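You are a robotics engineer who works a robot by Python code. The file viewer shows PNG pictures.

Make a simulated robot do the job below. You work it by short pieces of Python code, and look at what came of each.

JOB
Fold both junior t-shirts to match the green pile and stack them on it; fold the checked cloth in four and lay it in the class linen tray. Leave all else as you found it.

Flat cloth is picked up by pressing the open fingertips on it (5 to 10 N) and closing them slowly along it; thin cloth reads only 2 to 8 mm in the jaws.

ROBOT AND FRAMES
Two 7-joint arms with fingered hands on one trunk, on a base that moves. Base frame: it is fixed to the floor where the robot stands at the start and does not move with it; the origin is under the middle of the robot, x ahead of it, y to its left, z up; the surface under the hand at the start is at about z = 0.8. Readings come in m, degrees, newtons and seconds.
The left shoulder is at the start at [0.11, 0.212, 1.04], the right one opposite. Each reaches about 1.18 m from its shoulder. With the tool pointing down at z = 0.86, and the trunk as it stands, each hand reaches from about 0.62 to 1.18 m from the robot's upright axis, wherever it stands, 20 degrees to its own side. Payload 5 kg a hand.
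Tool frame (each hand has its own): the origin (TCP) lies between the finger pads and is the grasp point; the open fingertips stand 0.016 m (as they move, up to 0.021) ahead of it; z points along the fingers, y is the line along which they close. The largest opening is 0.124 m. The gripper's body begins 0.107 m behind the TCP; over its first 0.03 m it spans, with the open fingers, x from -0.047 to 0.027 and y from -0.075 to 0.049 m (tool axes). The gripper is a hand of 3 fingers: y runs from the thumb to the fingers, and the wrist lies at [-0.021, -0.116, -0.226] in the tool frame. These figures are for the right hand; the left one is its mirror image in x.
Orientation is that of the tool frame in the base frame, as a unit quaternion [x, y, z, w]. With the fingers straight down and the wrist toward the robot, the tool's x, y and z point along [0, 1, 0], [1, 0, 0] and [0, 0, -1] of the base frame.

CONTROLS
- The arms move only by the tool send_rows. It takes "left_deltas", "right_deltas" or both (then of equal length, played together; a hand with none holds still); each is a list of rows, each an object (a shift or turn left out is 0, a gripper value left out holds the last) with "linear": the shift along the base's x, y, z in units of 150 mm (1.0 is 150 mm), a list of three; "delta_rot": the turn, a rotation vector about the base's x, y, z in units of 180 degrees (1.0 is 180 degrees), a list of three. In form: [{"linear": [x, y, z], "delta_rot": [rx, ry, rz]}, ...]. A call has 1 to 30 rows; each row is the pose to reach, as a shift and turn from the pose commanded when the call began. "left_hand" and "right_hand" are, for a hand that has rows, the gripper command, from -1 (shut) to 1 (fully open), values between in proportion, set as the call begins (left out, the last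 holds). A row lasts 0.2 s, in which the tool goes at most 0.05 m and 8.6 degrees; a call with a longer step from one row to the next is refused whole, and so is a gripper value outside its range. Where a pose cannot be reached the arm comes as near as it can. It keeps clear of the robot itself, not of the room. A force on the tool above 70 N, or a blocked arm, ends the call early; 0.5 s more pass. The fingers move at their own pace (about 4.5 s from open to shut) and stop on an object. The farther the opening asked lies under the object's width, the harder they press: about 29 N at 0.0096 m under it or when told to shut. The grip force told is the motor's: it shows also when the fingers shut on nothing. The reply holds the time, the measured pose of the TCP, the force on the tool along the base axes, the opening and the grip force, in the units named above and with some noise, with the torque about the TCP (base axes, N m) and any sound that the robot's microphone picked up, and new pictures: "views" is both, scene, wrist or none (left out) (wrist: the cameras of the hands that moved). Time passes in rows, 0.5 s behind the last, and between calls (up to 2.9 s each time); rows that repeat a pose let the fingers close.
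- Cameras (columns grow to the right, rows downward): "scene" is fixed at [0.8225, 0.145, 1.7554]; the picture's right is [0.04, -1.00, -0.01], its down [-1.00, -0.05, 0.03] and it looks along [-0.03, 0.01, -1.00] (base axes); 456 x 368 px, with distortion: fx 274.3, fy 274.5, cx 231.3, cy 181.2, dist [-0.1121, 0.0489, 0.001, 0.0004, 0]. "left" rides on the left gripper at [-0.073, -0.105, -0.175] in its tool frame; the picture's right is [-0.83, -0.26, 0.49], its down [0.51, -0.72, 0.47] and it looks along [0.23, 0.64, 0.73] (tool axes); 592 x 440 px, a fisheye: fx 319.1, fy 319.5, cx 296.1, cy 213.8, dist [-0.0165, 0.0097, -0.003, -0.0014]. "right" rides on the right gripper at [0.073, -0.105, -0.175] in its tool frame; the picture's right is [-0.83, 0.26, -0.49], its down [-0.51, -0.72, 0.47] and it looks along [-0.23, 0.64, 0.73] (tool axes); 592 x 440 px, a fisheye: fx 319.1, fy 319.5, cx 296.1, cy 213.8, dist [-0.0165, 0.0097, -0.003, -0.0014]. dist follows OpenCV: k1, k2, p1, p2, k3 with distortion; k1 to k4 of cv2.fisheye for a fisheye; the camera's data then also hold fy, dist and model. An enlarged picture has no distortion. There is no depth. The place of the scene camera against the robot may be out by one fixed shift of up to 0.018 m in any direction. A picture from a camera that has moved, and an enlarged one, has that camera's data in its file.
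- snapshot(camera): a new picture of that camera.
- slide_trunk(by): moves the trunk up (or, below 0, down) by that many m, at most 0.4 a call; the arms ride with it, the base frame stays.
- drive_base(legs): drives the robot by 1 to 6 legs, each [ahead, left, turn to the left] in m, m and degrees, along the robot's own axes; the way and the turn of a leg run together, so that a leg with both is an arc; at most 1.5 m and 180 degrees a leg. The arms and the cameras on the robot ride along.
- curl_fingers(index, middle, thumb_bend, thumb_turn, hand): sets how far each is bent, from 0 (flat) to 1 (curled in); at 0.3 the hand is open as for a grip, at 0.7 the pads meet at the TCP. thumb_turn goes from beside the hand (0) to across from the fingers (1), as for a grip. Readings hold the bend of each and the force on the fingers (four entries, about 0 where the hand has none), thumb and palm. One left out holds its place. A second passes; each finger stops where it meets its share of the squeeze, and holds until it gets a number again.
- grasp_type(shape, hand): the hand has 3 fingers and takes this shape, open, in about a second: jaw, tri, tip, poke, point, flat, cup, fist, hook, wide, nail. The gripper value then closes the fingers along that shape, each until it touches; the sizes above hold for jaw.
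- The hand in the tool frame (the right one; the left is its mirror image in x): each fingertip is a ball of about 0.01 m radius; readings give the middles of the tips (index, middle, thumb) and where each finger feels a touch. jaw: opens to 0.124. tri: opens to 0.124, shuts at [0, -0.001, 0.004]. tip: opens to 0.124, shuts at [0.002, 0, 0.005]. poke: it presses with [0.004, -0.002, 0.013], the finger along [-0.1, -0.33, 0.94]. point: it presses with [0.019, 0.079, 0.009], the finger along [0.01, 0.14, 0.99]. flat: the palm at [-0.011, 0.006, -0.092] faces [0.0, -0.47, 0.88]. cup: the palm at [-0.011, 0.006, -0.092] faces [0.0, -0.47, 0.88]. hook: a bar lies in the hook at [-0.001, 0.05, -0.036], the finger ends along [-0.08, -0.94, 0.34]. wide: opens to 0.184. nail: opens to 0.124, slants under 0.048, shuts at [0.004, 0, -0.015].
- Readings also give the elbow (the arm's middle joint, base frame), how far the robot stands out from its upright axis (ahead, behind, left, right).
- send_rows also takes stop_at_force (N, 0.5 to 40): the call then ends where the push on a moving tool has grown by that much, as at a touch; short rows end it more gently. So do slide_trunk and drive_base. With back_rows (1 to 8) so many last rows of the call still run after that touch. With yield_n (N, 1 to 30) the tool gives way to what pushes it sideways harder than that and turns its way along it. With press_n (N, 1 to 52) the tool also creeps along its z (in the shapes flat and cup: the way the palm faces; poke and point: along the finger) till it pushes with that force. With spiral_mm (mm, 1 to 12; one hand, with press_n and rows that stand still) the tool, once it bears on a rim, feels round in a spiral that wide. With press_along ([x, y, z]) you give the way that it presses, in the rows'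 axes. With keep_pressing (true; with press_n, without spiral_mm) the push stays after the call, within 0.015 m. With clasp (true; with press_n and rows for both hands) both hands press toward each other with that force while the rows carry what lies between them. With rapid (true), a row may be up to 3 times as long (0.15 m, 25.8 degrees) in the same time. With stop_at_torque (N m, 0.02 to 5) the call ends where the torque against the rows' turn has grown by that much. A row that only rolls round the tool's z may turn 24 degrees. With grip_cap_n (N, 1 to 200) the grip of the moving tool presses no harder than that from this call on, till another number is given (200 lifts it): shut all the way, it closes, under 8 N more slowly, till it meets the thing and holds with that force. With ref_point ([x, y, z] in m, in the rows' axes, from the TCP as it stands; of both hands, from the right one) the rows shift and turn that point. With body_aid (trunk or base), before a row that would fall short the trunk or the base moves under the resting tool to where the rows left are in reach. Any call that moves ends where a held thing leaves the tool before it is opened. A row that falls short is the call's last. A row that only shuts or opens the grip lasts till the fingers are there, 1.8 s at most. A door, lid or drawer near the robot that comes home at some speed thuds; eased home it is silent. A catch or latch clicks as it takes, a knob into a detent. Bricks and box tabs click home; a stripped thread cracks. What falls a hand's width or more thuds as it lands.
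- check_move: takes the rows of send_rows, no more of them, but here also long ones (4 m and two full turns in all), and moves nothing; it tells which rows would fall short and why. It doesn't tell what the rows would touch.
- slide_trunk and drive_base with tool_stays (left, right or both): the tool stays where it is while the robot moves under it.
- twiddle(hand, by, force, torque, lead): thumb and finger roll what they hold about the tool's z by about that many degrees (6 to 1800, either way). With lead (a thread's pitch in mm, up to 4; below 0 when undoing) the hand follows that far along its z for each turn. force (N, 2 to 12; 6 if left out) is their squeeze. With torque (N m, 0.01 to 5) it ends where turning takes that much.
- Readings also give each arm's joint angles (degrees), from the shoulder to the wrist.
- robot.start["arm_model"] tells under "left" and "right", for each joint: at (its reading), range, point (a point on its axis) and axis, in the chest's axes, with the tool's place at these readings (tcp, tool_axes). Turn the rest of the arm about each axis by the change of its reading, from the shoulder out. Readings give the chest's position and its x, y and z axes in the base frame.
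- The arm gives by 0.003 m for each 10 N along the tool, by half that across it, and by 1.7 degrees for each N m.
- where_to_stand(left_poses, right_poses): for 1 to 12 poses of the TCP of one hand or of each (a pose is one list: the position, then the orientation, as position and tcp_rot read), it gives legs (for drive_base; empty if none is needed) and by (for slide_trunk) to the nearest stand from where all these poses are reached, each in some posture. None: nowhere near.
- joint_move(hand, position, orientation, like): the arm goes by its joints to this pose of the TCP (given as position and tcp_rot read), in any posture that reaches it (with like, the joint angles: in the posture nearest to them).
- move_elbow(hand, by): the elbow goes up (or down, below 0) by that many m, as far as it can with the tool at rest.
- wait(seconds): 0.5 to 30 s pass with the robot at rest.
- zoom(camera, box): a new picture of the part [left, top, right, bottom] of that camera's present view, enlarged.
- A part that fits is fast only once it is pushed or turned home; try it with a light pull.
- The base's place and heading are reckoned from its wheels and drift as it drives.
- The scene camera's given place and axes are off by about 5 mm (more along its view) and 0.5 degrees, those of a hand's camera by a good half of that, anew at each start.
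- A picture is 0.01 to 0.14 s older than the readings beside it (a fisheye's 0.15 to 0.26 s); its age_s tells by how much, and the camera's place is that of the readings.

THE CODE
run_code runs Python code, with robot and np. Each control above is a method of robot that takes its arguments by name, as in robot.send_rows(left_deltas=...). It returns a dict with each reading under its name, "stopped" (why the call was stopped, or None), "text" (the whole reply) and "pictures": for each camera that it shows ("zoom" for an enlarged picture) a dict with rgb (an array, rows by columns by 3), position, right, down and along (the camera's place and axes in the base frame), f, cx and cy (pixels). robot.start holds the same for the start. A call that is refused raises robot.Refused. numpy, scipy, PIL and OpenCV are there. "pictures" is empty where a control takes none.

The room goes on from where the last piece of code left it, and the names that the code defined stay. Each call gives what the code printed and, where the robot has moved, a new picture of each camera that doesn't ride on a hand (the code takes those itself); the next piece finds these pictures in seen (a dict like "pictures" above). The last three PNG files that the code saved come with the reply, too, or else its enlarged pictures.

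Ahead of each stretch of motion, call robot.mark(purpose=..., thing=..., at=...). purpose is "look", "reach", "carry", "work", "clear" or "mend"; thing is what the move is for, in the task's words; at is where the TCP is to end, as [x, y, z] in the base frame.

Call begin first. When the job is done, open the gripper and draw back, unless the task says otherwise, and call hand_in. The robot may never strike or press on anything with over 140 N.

Request:
begin()

```text
The code runs in /workdir/runs/start0.
time_s: 0.0
left_position: [0.618, 0.446, 1.0351]
left_tcp_rot: [0.707, 0.708, -0.002, -0.002]
left_contact_force: [0.0, 0.0, 0.0]
left_torque: [0.0, 0.0, 0.0]
left_grip_width: 0.1239
left_gripper_force: 0.1
left_shape: jaw
left_bend: [0.3, 0.3, 0.3, 0.97]
left_finger forces: [0.0, 0.0, 0.0, 0.0, 0.0, 0.0]
left_fingertips: [[-0.0094, 0.0712, 0.0037], [0.0159, 0.0721, 0.0049], [0.0005, -0.0722, 0.0026]]
left_joint angles: [87.3, 75.9, -11.1, 120.6, 78.8, -98.1, 32.7]
left_elbow: [0.2251, 0.6741, 0.985]
right_position: [0.6848, -0.1131, 0.9756]
right_tcp_rot: [0.706, 0.708, 0.0, -0.004]
right_contact_force: [0.0, 0.0, 0.0]
right_torque: [0.0, 0.0, 0.0]
right_grip_width: 0.1237
right_gripper_force: 0.1
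right_shape: jaw
right_bend: [0.3, 0.3, 0.3, 0.97]
right_finger forces: [0.1, 0.1, 0.0, 0.0, 0.0, 0.1]
right_fingertips: [[0.009, 0.0719, 0.004], [-0.0161, 0.0718, 0.0044], [0.0002, -0.0727, 0.0027]]
right_joint angles: [129.8, 47.3, -68.9, 124.3, 67.3, -97.5, 71.1]
right_elbow: [0.459, -0.54, 1.0611]
trunk travel left (down, up): [-0.229, 0.335]
robot x, y, heading: [-0.001, 0.0025, 0.0]
stands out: [0.78, 0.3, 0.76, 0.63]
chest position: [0.0941, 0.0001, 1.0523]
chest axes: [[0.7829, -0.0001, -0.6221], [0.0001, 1.0, 0.0], [0.6221, 0.0, 0.7829]]
at 0 s; pictures: scene
```

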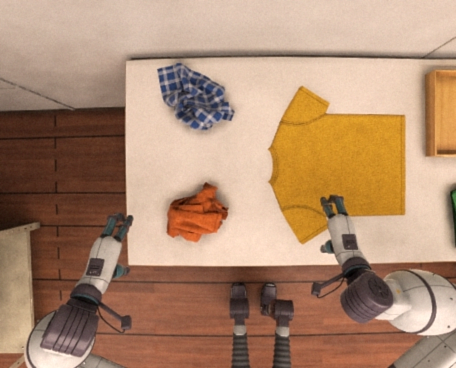

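```python
import numpy as np, cv2
from PIL import Image
print(robot.start.keys())
for k,v in robot.start.items():
    if k not in ('pictures','text'): print(k, v)
p=robot.start['pictures']['scene']
print({k:v for k,v in p.items() if k!='rgb'})
r=robot.snapshot(camera='scene'); 
Image.fromarray(r['pictures']['scene']['rgb']).resize((1368,1104),Image.LANCZOS).save('s.png')
r=robot.snapshot(camera='left'); Image.fromarray(r['pictures']['left']['rgb']).save('l.png')
r=robot.snapshot(camera='right'); Image.fromarray(r['pictures']['right']['rgb']).save('r.png')
```

```text
dict_keys(['stopped', 'text', 'time_s', 'left_position', 'left_tcp_rot', 'left_contact_force', 'left_torque', 'left_grip_width', 'left_gripper_force', 'left_shape', 'left_bend', 'left_finger forces', 'left_fingertips', 'left_joint angles', 'left_elbow', 'right_position', 'right_tcp_rot', 'right_contact_force', 'right_torque', 'right_grip_width', 'right_gripper_force', 'right_shape', 'right_bend', 'right_finger forces', 'right_fingertips', 'right_joint angles', 'right_elbow', 'trunk travel left (down, up)', 'robot x, y, heading', 'stands out', 'chest position', 'chest axes', 'pictures', 'arm_model'])
stopped None
time_s 0.0
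left_position [0.618, 0.446, 1.0351]
left_tcp_rot [0.707, 0.708, -0.002, -0.002]
left_contact_force [0.0, 0.0, 0.0]
left_torque [0.0, 0.0, 0.0]
left_grip_width 0.1239
left_gripper_force 0.1
left_shape jaw
left_bend [0.3, 0.3, 0.3, 0.97]
left_finger forces [0.0, 0.0, 0.0, 0.0, 0.0, 0.0]
left_fingertips [[-0.0094, 0.0712, 0.0037], [0.0159, 0.0721, 0.0049], [0.0005, -0.0722, 0.0026]]
left_joint angles [87.3, 75.9, -11.1, 120.6, 78.8, -98.1, 32.7]
left_elbow [0.2251, 0.6741, 0.985]
right_position [0.6848, -0.1131, 0.9756]
right_tcp_rot [0.706, 0.708, 0.0, -0.004]
right_contact_force [0.0, 0.0, 0.0]
right_torque [0.0, 0.0, 0.0]
right_grip_width 0.1237
right_gripper_force 0.1
right_shape jaw
right_bend [0.3, 0.3, 0.3, 0.97]
right_finger forces [0.1, 0.1, 0.0, 0.0, 0.0, 0.1]
right_fingertips [[0.009, 0.0719, 0.004], [-0.0161, 0.0718, 0.0044], [0.0002, -0.0727, 0.0027]]
right_joint angles [129.8, 47.3, -68.9, 124.3, 67.3, -97.5, 71.1]
right_elbow [0.459, -0.54, 1.0611]
trunk travel left (down, up) [-0.229, 0.335]
robot x, y, heading [-0.001, 0.0025, 0.0]
stands out [0.78, 0.3, 0.76, 0.63]
chest position [0.0941, 0.0001, 1.0523]
chest axes [[0.7829, -0.0001, -0.6221], [0.0001, 1.0, 0.0], [0.6221, 0.0, 0.7829]]
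arm_model {'left': {'at': [87.26, 75.95, -11.11, 120.61, 78.77, -98.12, 32.74], 'range': [[-66.0, 170.0], [-23.0, 147.0], [-147.0, 147.0], [2.0, 144.0], [-164.0, 164.0], [-115.0, 115.0], [-172.0, 172.0]], 'point': [[0.02, 0.1279, 0.0], [0.02, 0.2117, 0.0], [0.0548, 0.351, -0.0017], [0.1444, 0.6741, 0.0293], [0.1671, 0.6278, 0.1657], [0.1905, 0.4674, 0.4185], [0.2436, 0.4674, 0.4043]], 'axis': [[0.0, -1.0, 0.0], [0.0479, 0.0, 0.9989], [-0.2425, -0.9701, 0.0116], [0.9416, -0.2382, -0.238], [-0.0776, 0.5342, -0.8418], [-0.1381, -0.842, -0.5215], [-0.9665, -0.0005, 0.2566]], 'slides': [False, False, False, False, False, False, False], 'tcp': [0.4208, 0.4461, 0.3126], 'tool_axes': [[-0.0008, 1.0, -0.0014], [0.7866, 0.0015, 0.6175], [0.6175, -0.0006, -0.7866]]}, 'right': {'at': [129.75, 47.26, -68.91, 124.34, 67.34, -97.54, 71.13], 'range': [[-66.0, 170.0], [-23.0, 147.0], [-147.0, 147.0], [2.0, 144.0], [-164.0, 164.0], [-115.0, 115.0], [-172.0, 172.0]], 'point': [[0.02, -0.128, 0.0], [0.02, -0.2117, 0.0], [0.0949, -0.3171, 0.0623], [0.2803, -0.5404, 0.2333], [0.2948, -0.4169, 0.3094], [0.28, -0.1355, 0.4132], [0.3332, -0.1352, 0.3991]], 'axis': [[0.0, -1.0, 0.0], [0.6395, 0.0, -0.7688], [0.5217, -0.7345, 0.434], [-0.7998, -0.2441, 0.5484], [-0.0492, 0.9371, 0.3454], [0.2439, -0.3241, 0.914], [0.9666, 0.0051, -0.2562]], 'slides': [False, False, False, False, False, False, False], 'tcp': [0.5103, -0.1128, 0.3074], 'tool_axes': [[-0.0047, 1.0, 0.0021], [0.7863, 0.0024, 0.6178], [0.6178, 0.0046, -0.7863]]}}
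{'position': array([0.8225, 0.145 , 1.7554]), 'right': array([ 0.0447, -0.9989, -0.0135]), 'down': array([-0.9986, -0.0451,  0.027 ]), 'along': array([-0.0276,  0.0123, -0.9995]), 'f': 274.3, 'cx': 231.3, 'cy': 181.2, 'fy': 274.5, 'dist': array([-0.1121,  0.0489,  0.001 ,  0.0004,  0.    ]), 'model': 'radial', 'age_s': 0.1}
at 0 s; pictures: s.png, l.png, r.png
```

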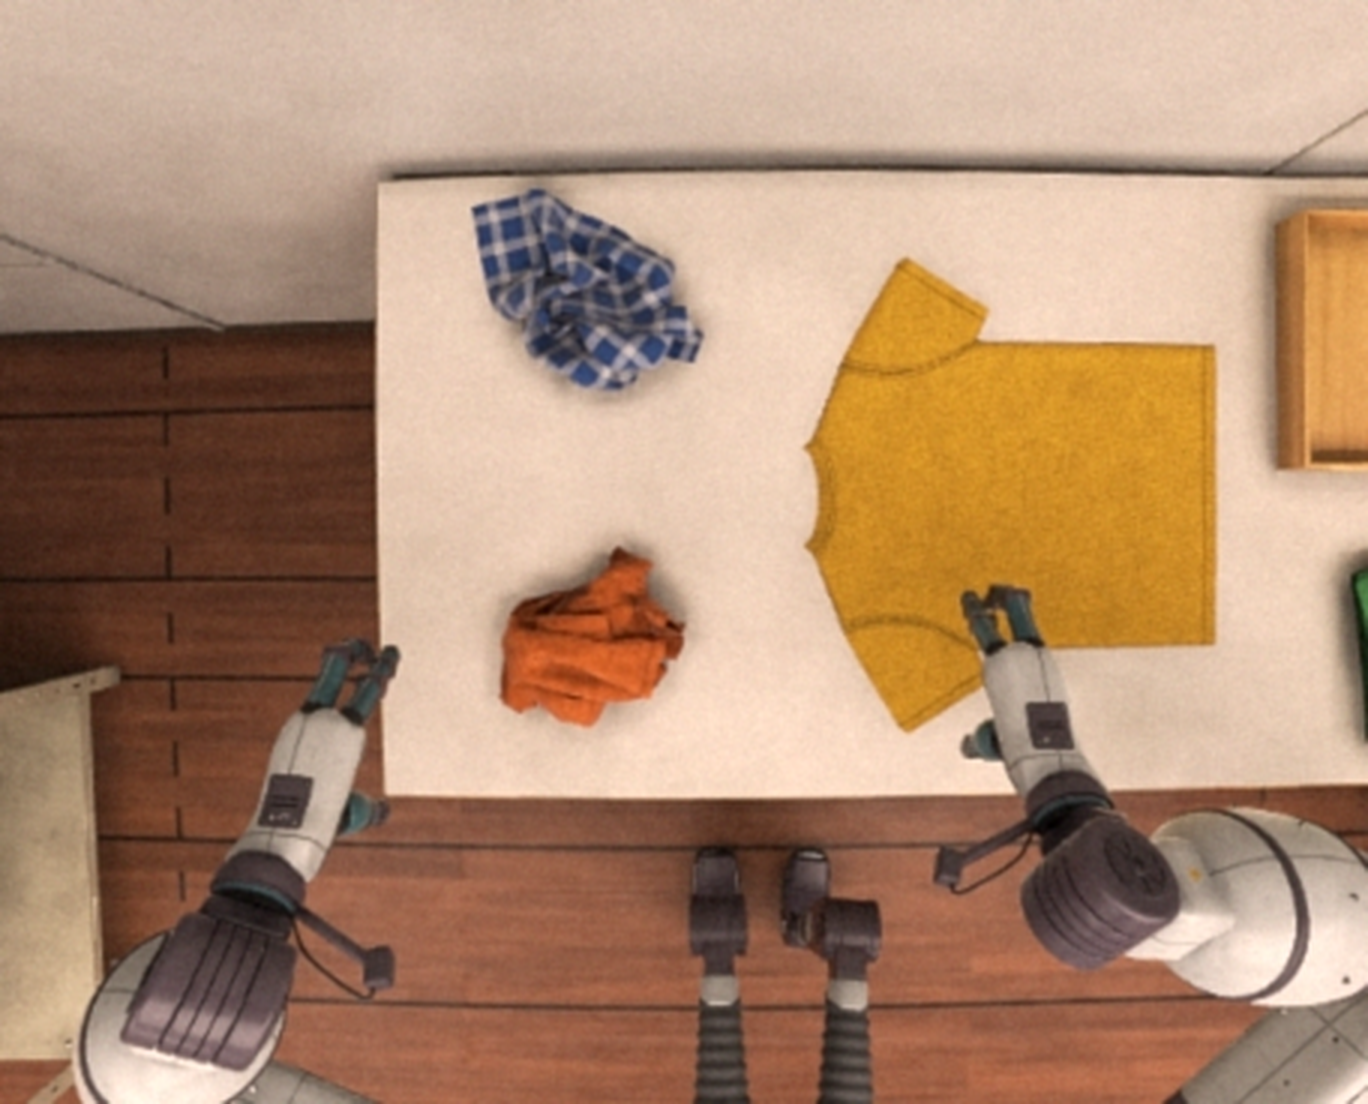

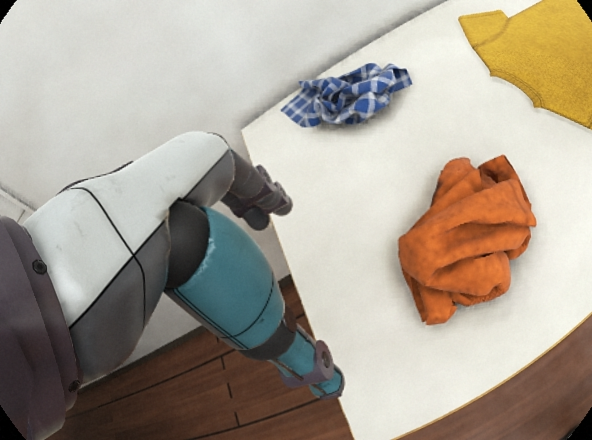

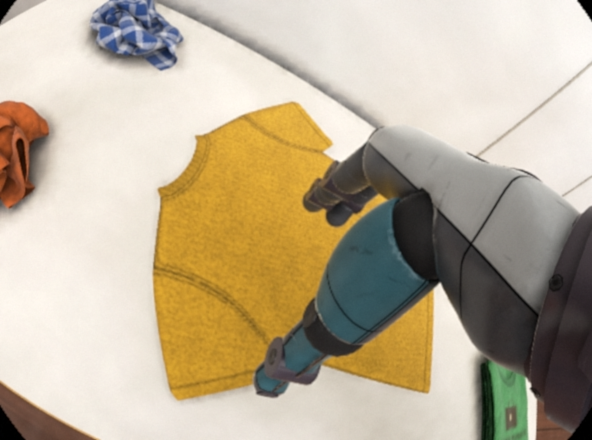

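```python
from scipy.spatial.transform import Rotation as Rot
from PIL import ImageDraw
TZ=0.80
def proj(p,P):
    P=np.asarray(P,float); sh=P.shape[:-1]; P=P.reshape(-1,3)-np.array(p['position'])
    X=P@np.array(p['right']);Y=P@np.array(p['down']);Z=P@np.array(p['along'])
    d=p.get('dist'); m=p.get('model'); fy=p.get('fy',p['f'])
    if m is None or d is None:
        u=X/Z;v=Y/Z; ok=Z>0
    elif m=='radial':
        x=X/Z;y=Y/Z;r2=x*x+y*y;k1,k2,p1,p2,k3=d
        s=1+k1*r2+k2*r2**2+k3*r2**3
        u=x*s+2*p1*x*y+p2*(r2+2*x*x);v=y*s+p1*(r2+2*y*y)+2*p2*x*y; ok=(Z>0)&(r2<2.5)
    else:
        r=np.hypot(X,Y)+1e-12;th=np.arctan2(r,Z);td=th*(1+d[0]*th**2+d[1]*th**4+d[2]*th**6+d[3]*th**8)
        u=X/r*td;v=Y/r*td; ok=th<1.4
    U=p['f']*u+p['cx'];V=fy*v+p['cy'];U[~ok]=-1e4
    return np.stack([U,V],-1).reshape(sh+(2,))
def ray(p,u,v):
    d=p.get('dist'); m=p.get('model'); fy=p.get('fy',p['f'])
    K=np.array([[p['f'],0,p['cx']],[0,fy,p['cy']],[0,0,1.]])
    pt=np.array([[[u,v]]],float)
    if m is None or d is None: x,y=(u-p['cx'])/p['f'],(v-p['cy'])/fy
    elif m=='radial': x,y=cv2.undistortPoints(pt,K,np.array(d,float))[0,0]
    else: x,y=cv2.fisheye.undistortPoints(pt,K,np.array(d,float))[0,0]
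    w=x*np.array(p['right'])+y*np.array(p['down'])+np.array(p['along'])
    return w/np.linalg.norm(w)
def onz(p,u,v,z=None):
    z=TZ if z is None else z
    w=ray(p,u,v);o=np.array(p['position']);return o+w*(z-o[2])/w[2]
def tri(obs):
    A=np.zeros((3,3));b=np.zeros(3)
    for p,u,v in obs:
        w=ray(p,u,v);M=np.eye(3)-np.outer(w,w);A+=M;b+=M@np.array(p['position'])
    X=np.linalg.solve(A,b)
    return X,[np.round(proj(p,X)-[u,v],1) for p,u,v in obs]
def topmap(p,x0,x1,y0,y1,z=None,res=0.001,name=None,grid=0.05,pts=None):
    z=TZ if z is None else z
    xs=np.arange(x1,x0,-res);ys=np.arange(y1,y0,-res)
    Yg,Xg=np.meshgrid(ys,xs)
    uv=proj(p,np.stack([Xg,Yg,np.full_like(Xg,z)],-1)).astype(np.float32)
    im=cv2.remap(np.ascontiguousarray(p['rgb']),uv[...,0],uv[...,1],cv2.INTER_CUBIC)
    if name:
        I=Image.fromarray(im).convert('RGBA');O=Image.new('RGBA',I.size,(0,0,0,0));D=ImageDraw.Draw(O)
        if grid:
            for gx in np.arange(np.ceil(x0/grid)*grid,x1,grid):
                r=(x1-gx)/res;D.line([(0,r),(I.size[0],r)],fill=(0,255,255,70));D.text((2,r-11),'%.2f'%gx,fill=(255,0,0,255))
            for gy in np.arange(np.ceil(y0/grid)*grid,y1,grid):
                c=(y1-gy)/res;D.line([(c,0),(c,I.size[1])],fill=(0,255,255,70));D.text((c+2,2),'%.2f'%gy,fill=(255,0,0,255))
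        for q in (pts or []):
            c=(y1-q[1])/res;r=(x1-q[0])/res;D.ellipse([c-4,r-4,c+4,r+4],outline=(255,0,255,255),width=2)
        Image.alpha_composite(I,O).convert('RGB').save(name)
    return im
def snap(c): return robot.snapshot(camera=c)['pictures'][c]
def zoom(c,box): return robot.zoom(camera=c,box=[int(b) for b in box])['pictures']['zoom']
S0=snap('scene');L0=snap('left');R0=snap('right')
topmap(S0,0.4,1.35,-0.8,0.65,name='m.png')
z=zoom('right',[440,300,592,440]);Image.fromarray(z['rgb']).save('z1.png');print(z['rgb'].shape)
z=zoom('scene',[356,50,456,270]);Image.fromarray(z['rgb']).save('z2.png');print(z['rgb'].shape)
print({k:v for k,v in z.items() if k!='rgb'})
print({k:v for k,v in R0.items() if k!='rgb'})
```

```text
(592, 592, 3)
(373, 456, 3)
{'position': array([0.8225, 0.145 , 1.7554]), 'right': array([ 0.0447, -0.9989, -0.0135]), 'down': array([-0.9986, -0.0451,  0.027 ]), 'along': array([-0.0276,  0.0123, -0.9995]), 'f': 435.8, 'cx': 59.1, 'cy': 222.9, 'age_s': 0.1}
{'position': array([ 0.5811, -0.0409,  1.1521]), 'right': array([ 0.267 , -0.8315,  0.487 ]), 'down': array([-0.7224, -0.5072, -0.4699]), 'along': array([ 0.6378, -0.2263, -0.7363]), 'f': 319.1, 'cx': 296.1, 'cy': 213.8, 'fy': 319.5, 'dist': array([-0.0165,  0.0097, -0.003 , -0.0014]), 'model': 'fisheye', 'age_s': 0.236}
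at 0 s; pictures: m.png, z1.png, z2.png
```

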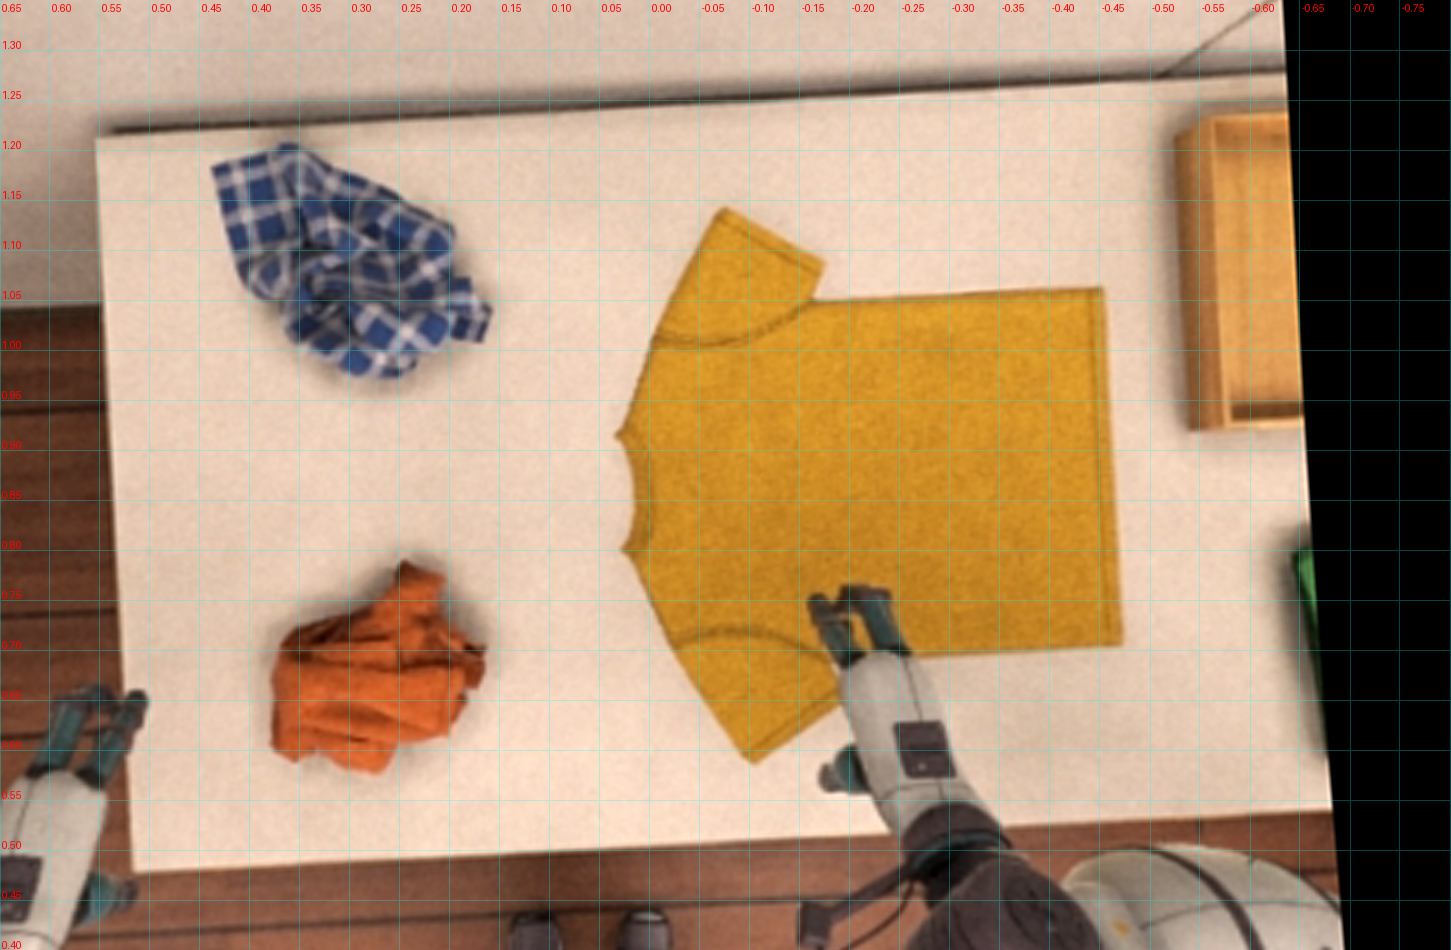

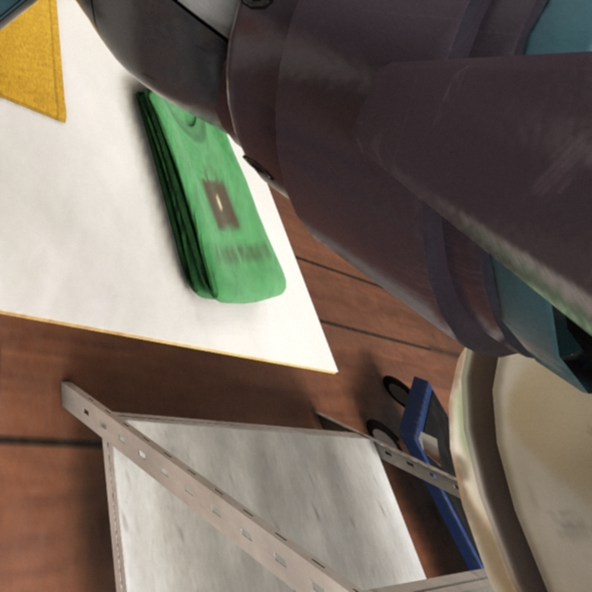

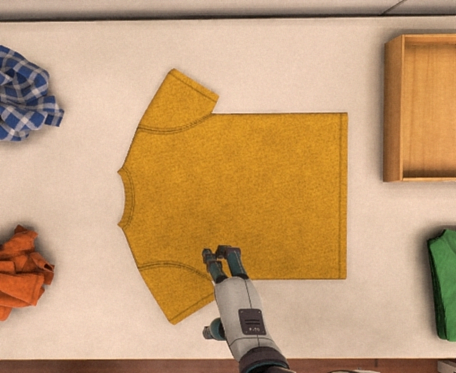

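```python
z=zoom('scene',[416,40,456,290]);Image.fromarray(z['rgb']).resize((1368,1119),Image.LANCZOS).save('z1.png');print({k:v for k,v in z.items() if k!='rgb'})
z=zoom('right',[465,350,545,440]);Image.fromarray(z['rgb']).save('z2.png');ZG=z
topmap(z,0.45,0.95,-1.1,-0.5,z=0.83,res=0.0006,name='m.png')
```

```text
{'position': array([0.8225, 0.145 , 1.7554]), 'right': array([ 0.0447, -0.9989, -0.0135]), 'down': array([-0.9986, -0.0451,  0.027 ]), 'along': array([-0.0276,  0.0123, -0.9995]), 'f': 383.3, 'cx': 106.8, 'cy': 211.0, 'age_s': 0.1}
at 0 s; pictures: z1.png, z2.png, m.png
```

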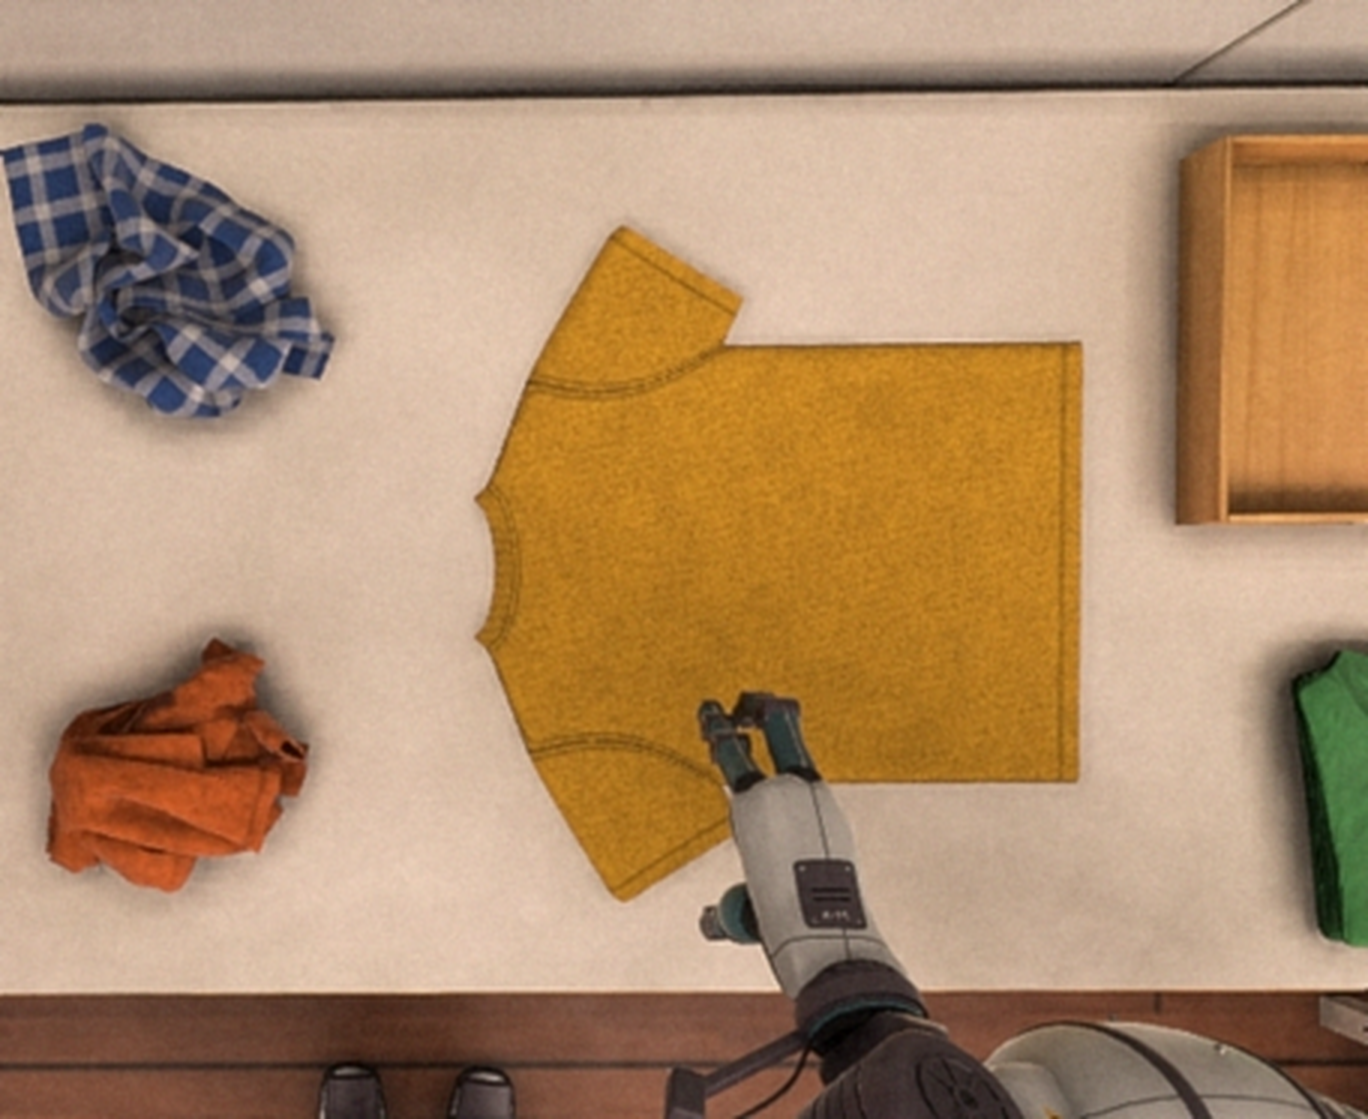

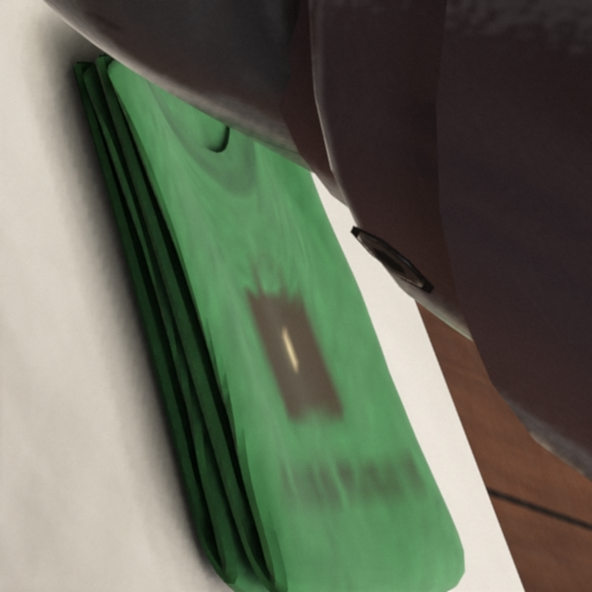

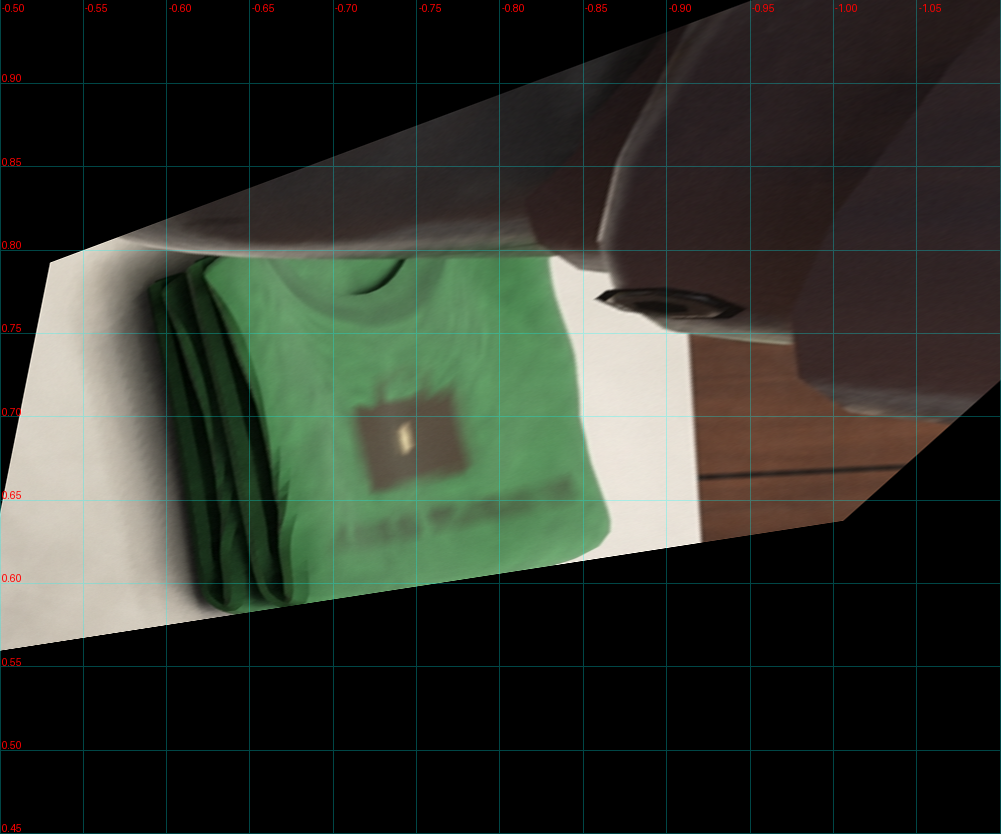

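```python
def up(a,s): return Image.fromarray(a).resize((int(a.shape[1]*s),int(a.shape[0]*s)),Image.LANCZOS)
a=zoom('scene',[155,175,240,250]);b=zoom('scene',[150,55,245,140])
W=Image.new('RGB',(1824,736));W.paste(up(a['rgb'],2),(0,0));W.paste(up(b['rgb'],2),(912,0));W.save('z1.png')
a=zoom('left',[380,145,560,335]);b=zoom('left',[270,40,420,150])
W=Image.new('RGB',(1776,888));W.paste(up(a['rgb'],1.5),(0,0));W.paste(up(b['rgb'],1.5),(888,0));W.save('z2.png')
topmap(R0,0.45,1.25,-0.55,0.15,res=0.0008,name='m.png')
```

```text
at 0 s; pictures: z1.png, z2.png, m.png
```

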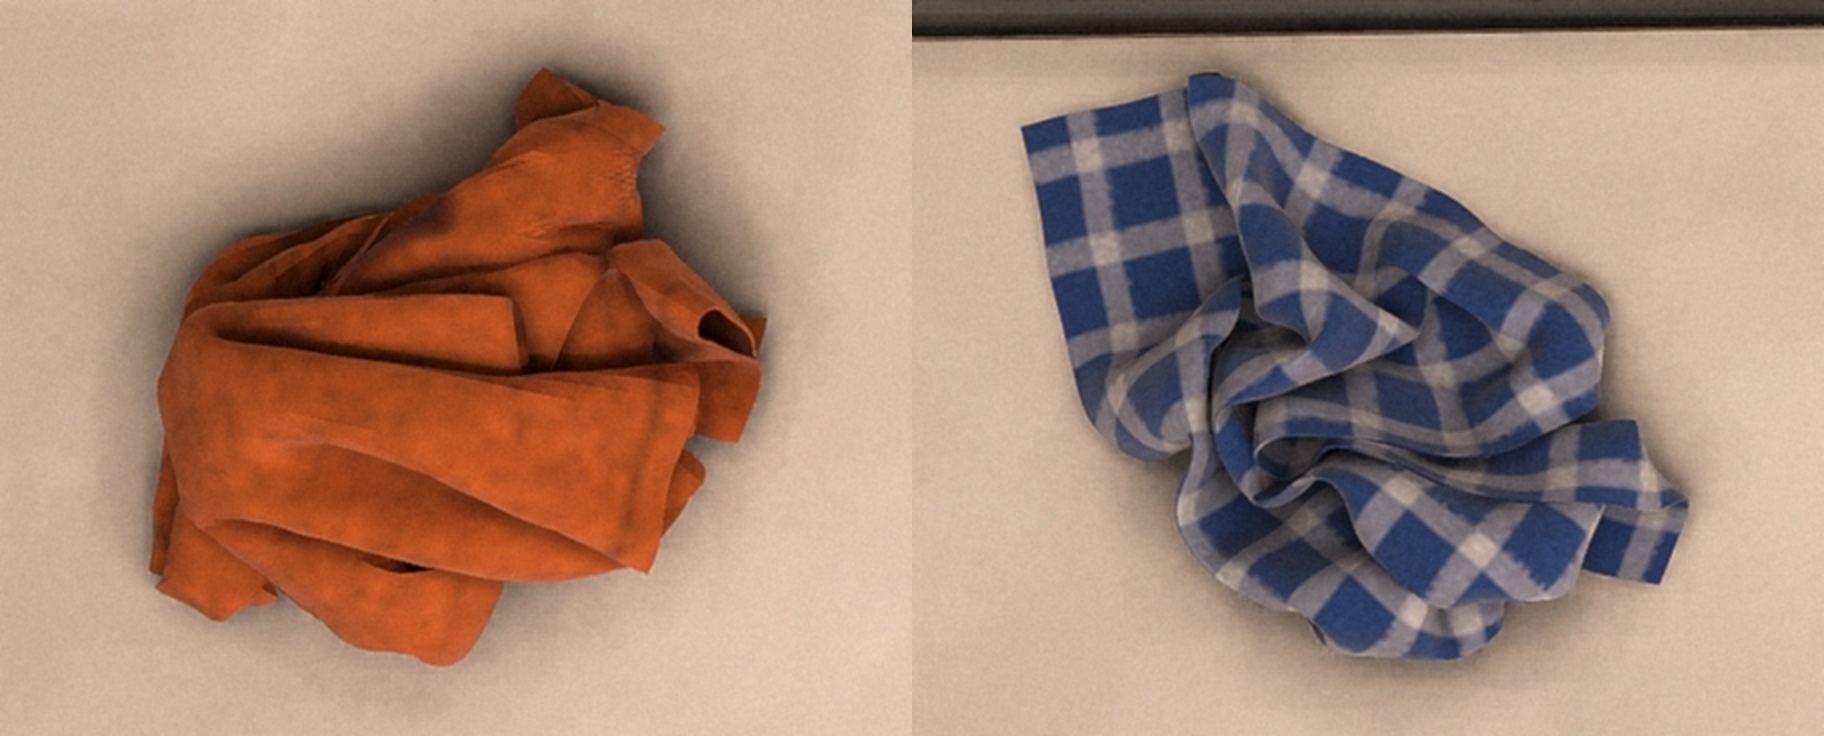

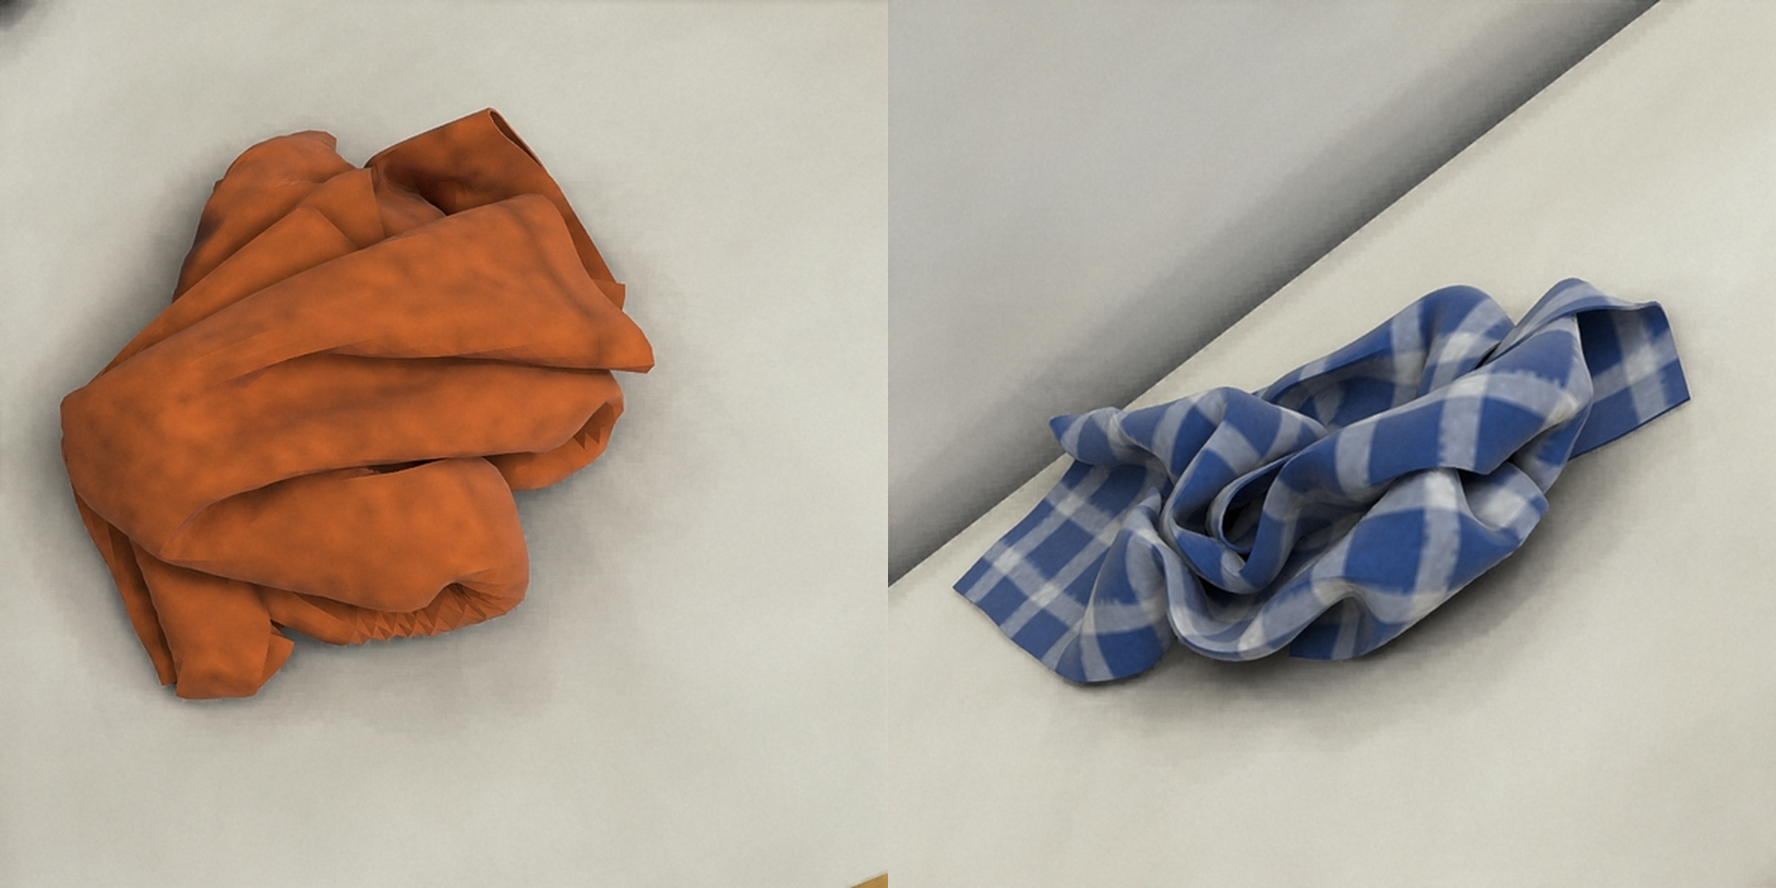

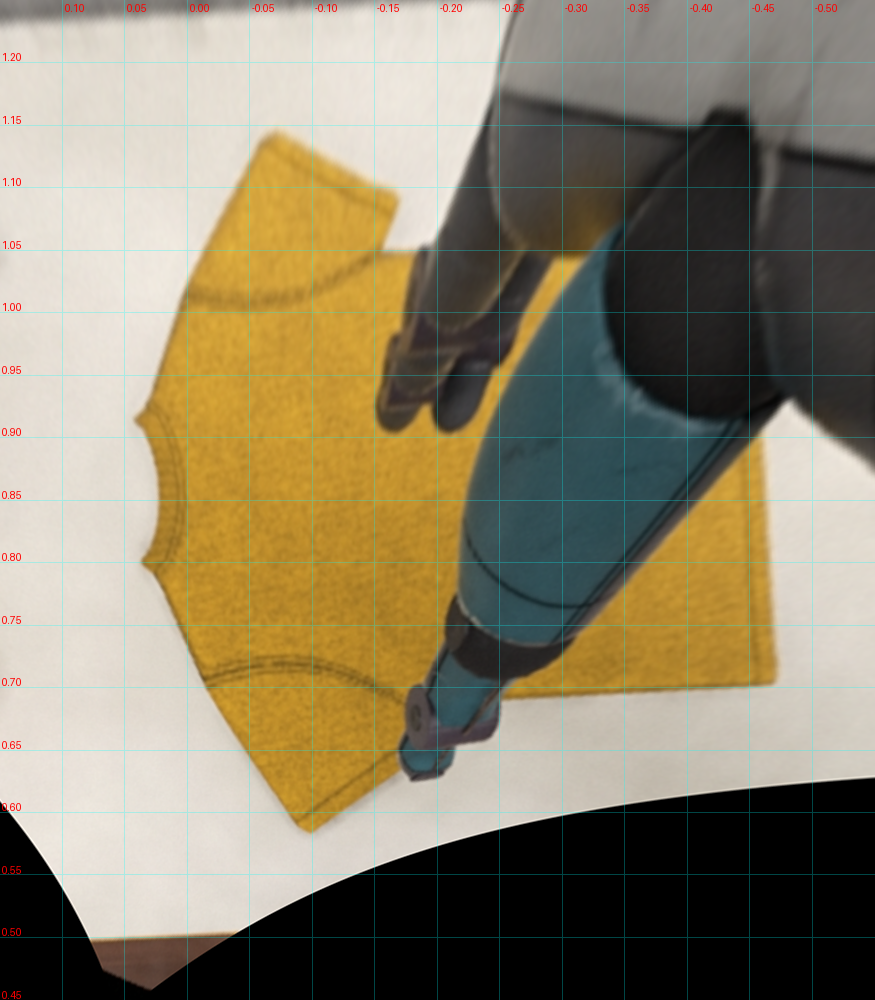

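```python
zs=zoom('scene',[416,240,456,300]);zr=zoom('right',[440,300,592,440])
zl=zoom('scene',[0,200,100,368]);zl2=zoom('left',[0,300,300,440])
W=Image.new('RGB',(1504,1340));W.paste(up(zs['rgb'],2),(0,0));W.paste(up(zr['rgb'],1),(912,0));W.paste(up(zl['rgb'],1.6),(0,740));W.paste(up(zl2['rgb'],1),(912,740));W.save('z1.png')
AM=robot.start['arm_model']
def fk(hand,q,chest=None,axes=None,full=False):
    m=AM[hand];chest=np.array(robot.start['chest position']) if chest is None else np.array(chest)
    A=np.array(robot.start['chest axes'] if axes is None else axes).T
    R=np.eye(3);t=np.zeros(3);pts=[];axs=[]
    for i in range(7):
        a=np.array(m['axis'][i]);a=a/np.linalg.norm(a);p=np.array(m['point'][i])
        pts.append(chest+A@(R@p+t));axs.append(A@R@a)
        Ri=Rot.from_rotvec(a*np.radians(q[i]-m['at'][i])).as_matrix()
        t=t+R@(p-Ri@p);R=R@Ri
    P=chest+A@(R@np.array(m['tcp'])+t);T=A@R@np.array(m['tool_axes']).T
    return (P,T,np.array(pts),np.array(axs)) if full else (P,T)
for h in('left','right'):
    P,T,pts,ax=fk(h,robot.start[h+'_joint angles'],full=True);print(P,T.round(2),pts.round(3))
```

```text
[0.61822323 0.44577092 1.03556333] [[ 0.    1.   -0.01]
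 [ 1.   -0.   -0.  ]
 [-0.   -0.01 -1.  ]] [[0.11  0.128 1.04 ]
 [0.11  0.212 1.04 ]
 [0.136 0.351 1.017]
 [0.226 0.674 0.985]
 [0.328 0.628 1.078]
 [0.504 0.467 1.262]
 [0.536 0.467 1.218]]
[ 0.6854168  -0.1131819   0.97624506] [[-0.  1. -0.]
 [ 1.  0.  0.]
 [ 0. -0. -1.]] [[ 0.11  -0.128  1.04 ]
 [ 0.11  -0.212  1.04 ]
 [ 0.207 -0.317  1.042]
 [ 0.458 -0.541  1.061]
 [ 0.517 -0.417  1.112]
 [ 0.571 -0.136  1.202]
 [ 0.603 -0.136  1.158]]
at 0 s; pictures: z1.png
```

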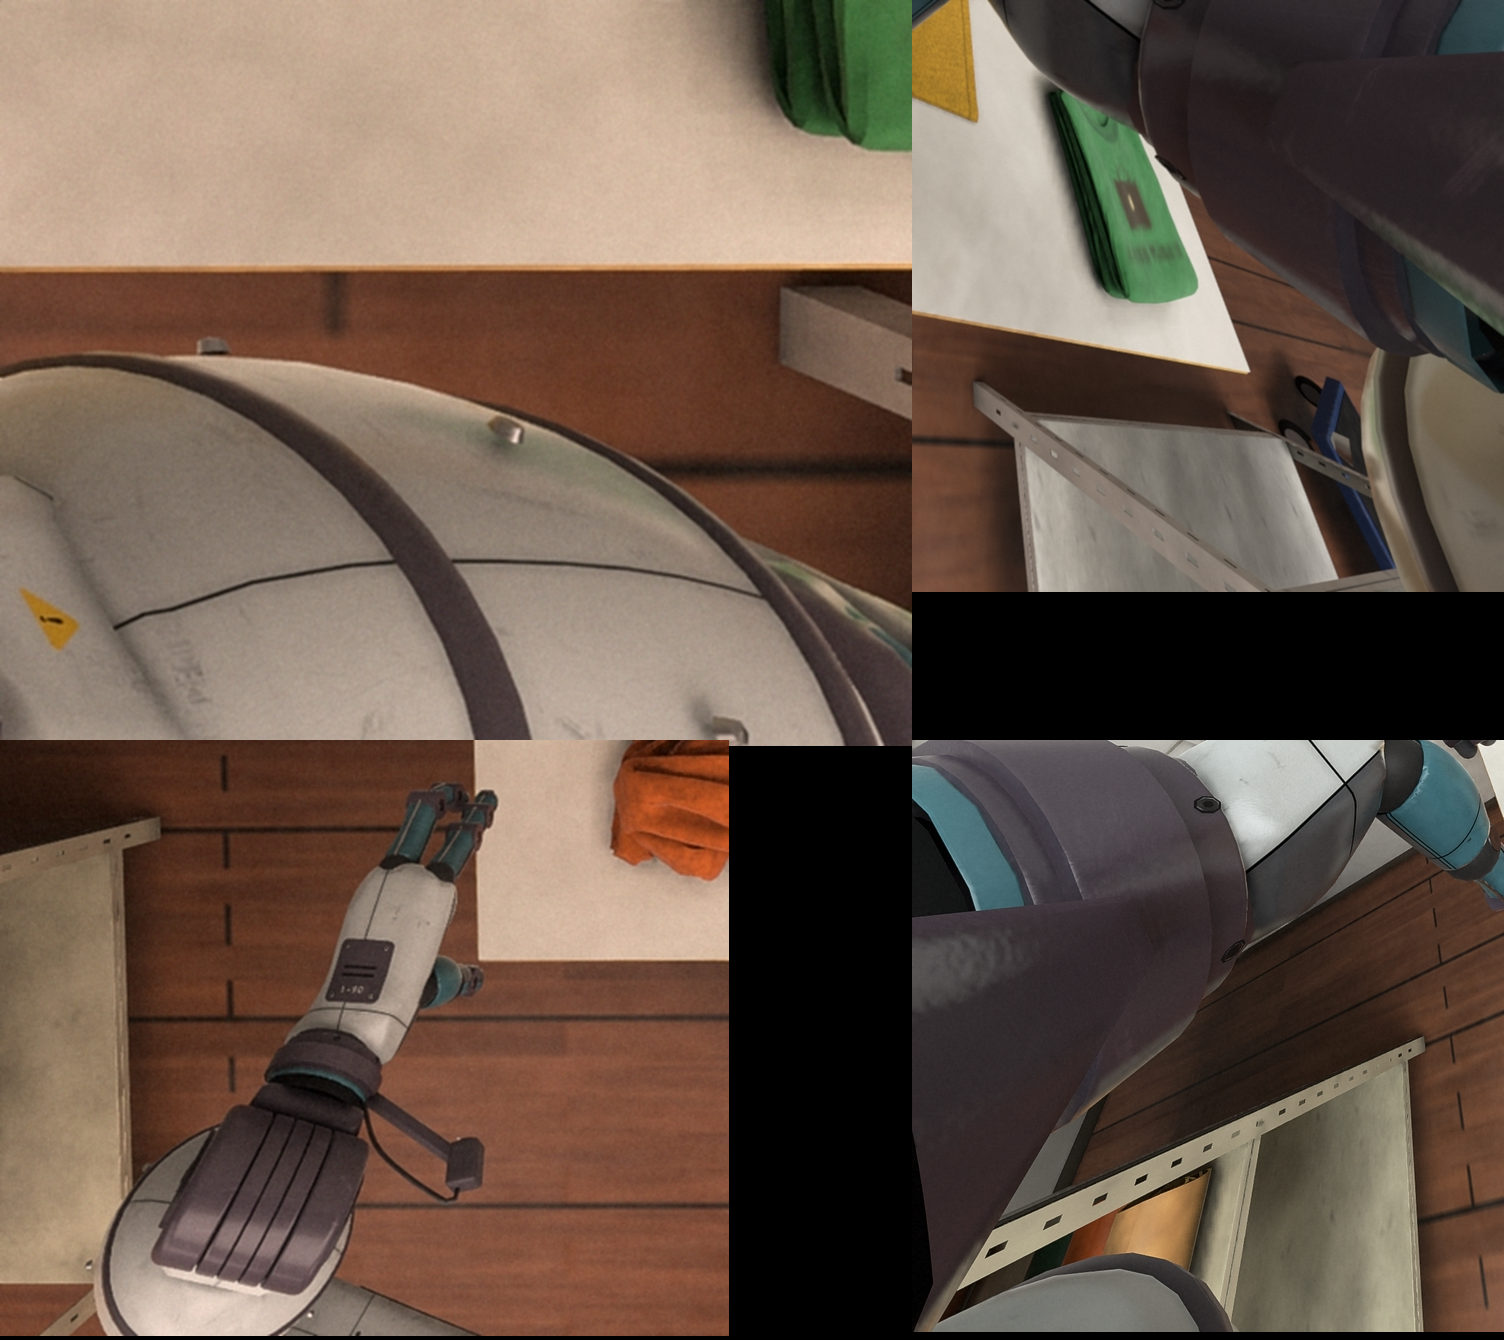

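```python
print('right rack foot',onz(zs,781/2,288/2,0),onz(zs,781/2,362/2,0),onz(zr,975-912,382,0),onz(zr,1228-912,413,0))
print('left rack foot',onz(zl,160/1.6,(835-740)/1.6,0),onz(zl2,1424-912,1050-740,0))
print('table corner',onz(zr,337,372))
print('pile',tri([(zs,858/2,140/2),(zr,219,301)]))
for z_ in (0.82,0.83,0.84): print(z_,[onz(zr,*q,z_).round(3) for q in [(150,92),(219,301),(285,290),(228,138)]])
z=zoom('scene',[416,60,456,170]);up(z['rgb'],2).save('z1.png');ZT=z
z=zoom('scene',[420,180,456,260]);up(z['rgb'],2).save('z2.png');ZP=z
```

```text
right rack foot [ 2.91111033e-01 -1.37820087e+00 -2.22044605e-16] [ 0.24971443 -1.38101863  0.        ] [ 0.28571893 -1.38532136  0.        ] [ 0.35827343 -2.86507375  0.        ]
left rack foot [ 4.04335705e-01  1.46080473e+00 -2.22044605e-16] [0.4052091  1.48035379 0.        ]
table corner [ 0.55538439 -1.00302272  0.8       ]
pile (array([ 0.5852019 , -0.67746244,  0.83112738]), [array([2. , 3.8]), array([-1.8, -2.8])])
0.82 [array([ 0.799, -0.645,  0.82 ]), array([ 0.583, -0.702,  0.82 ]), array([ 0.62 , -0.879,  0.82 ]), array([ 0.796, -0.853,  0.82 ])]
0.83 [array([ 0.793, -0.627,  0.83 ]), array([ 0.583, -0.682,  0.83 ]), array([ 0.619, -0.853,  0.83 ]), array([ 0.79 , -0.829,  0.83 ])]
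0.84 [array([ 0.786, -0.609,  0.84 ]), array([ 0.583, -0.662,  0.84 ]), array([ 0.618, -0.828,  0.84 ]), array([ 0.783, -0.804,  0.84 ])]
at 0 s; pictures: z1.png, z2.png
```

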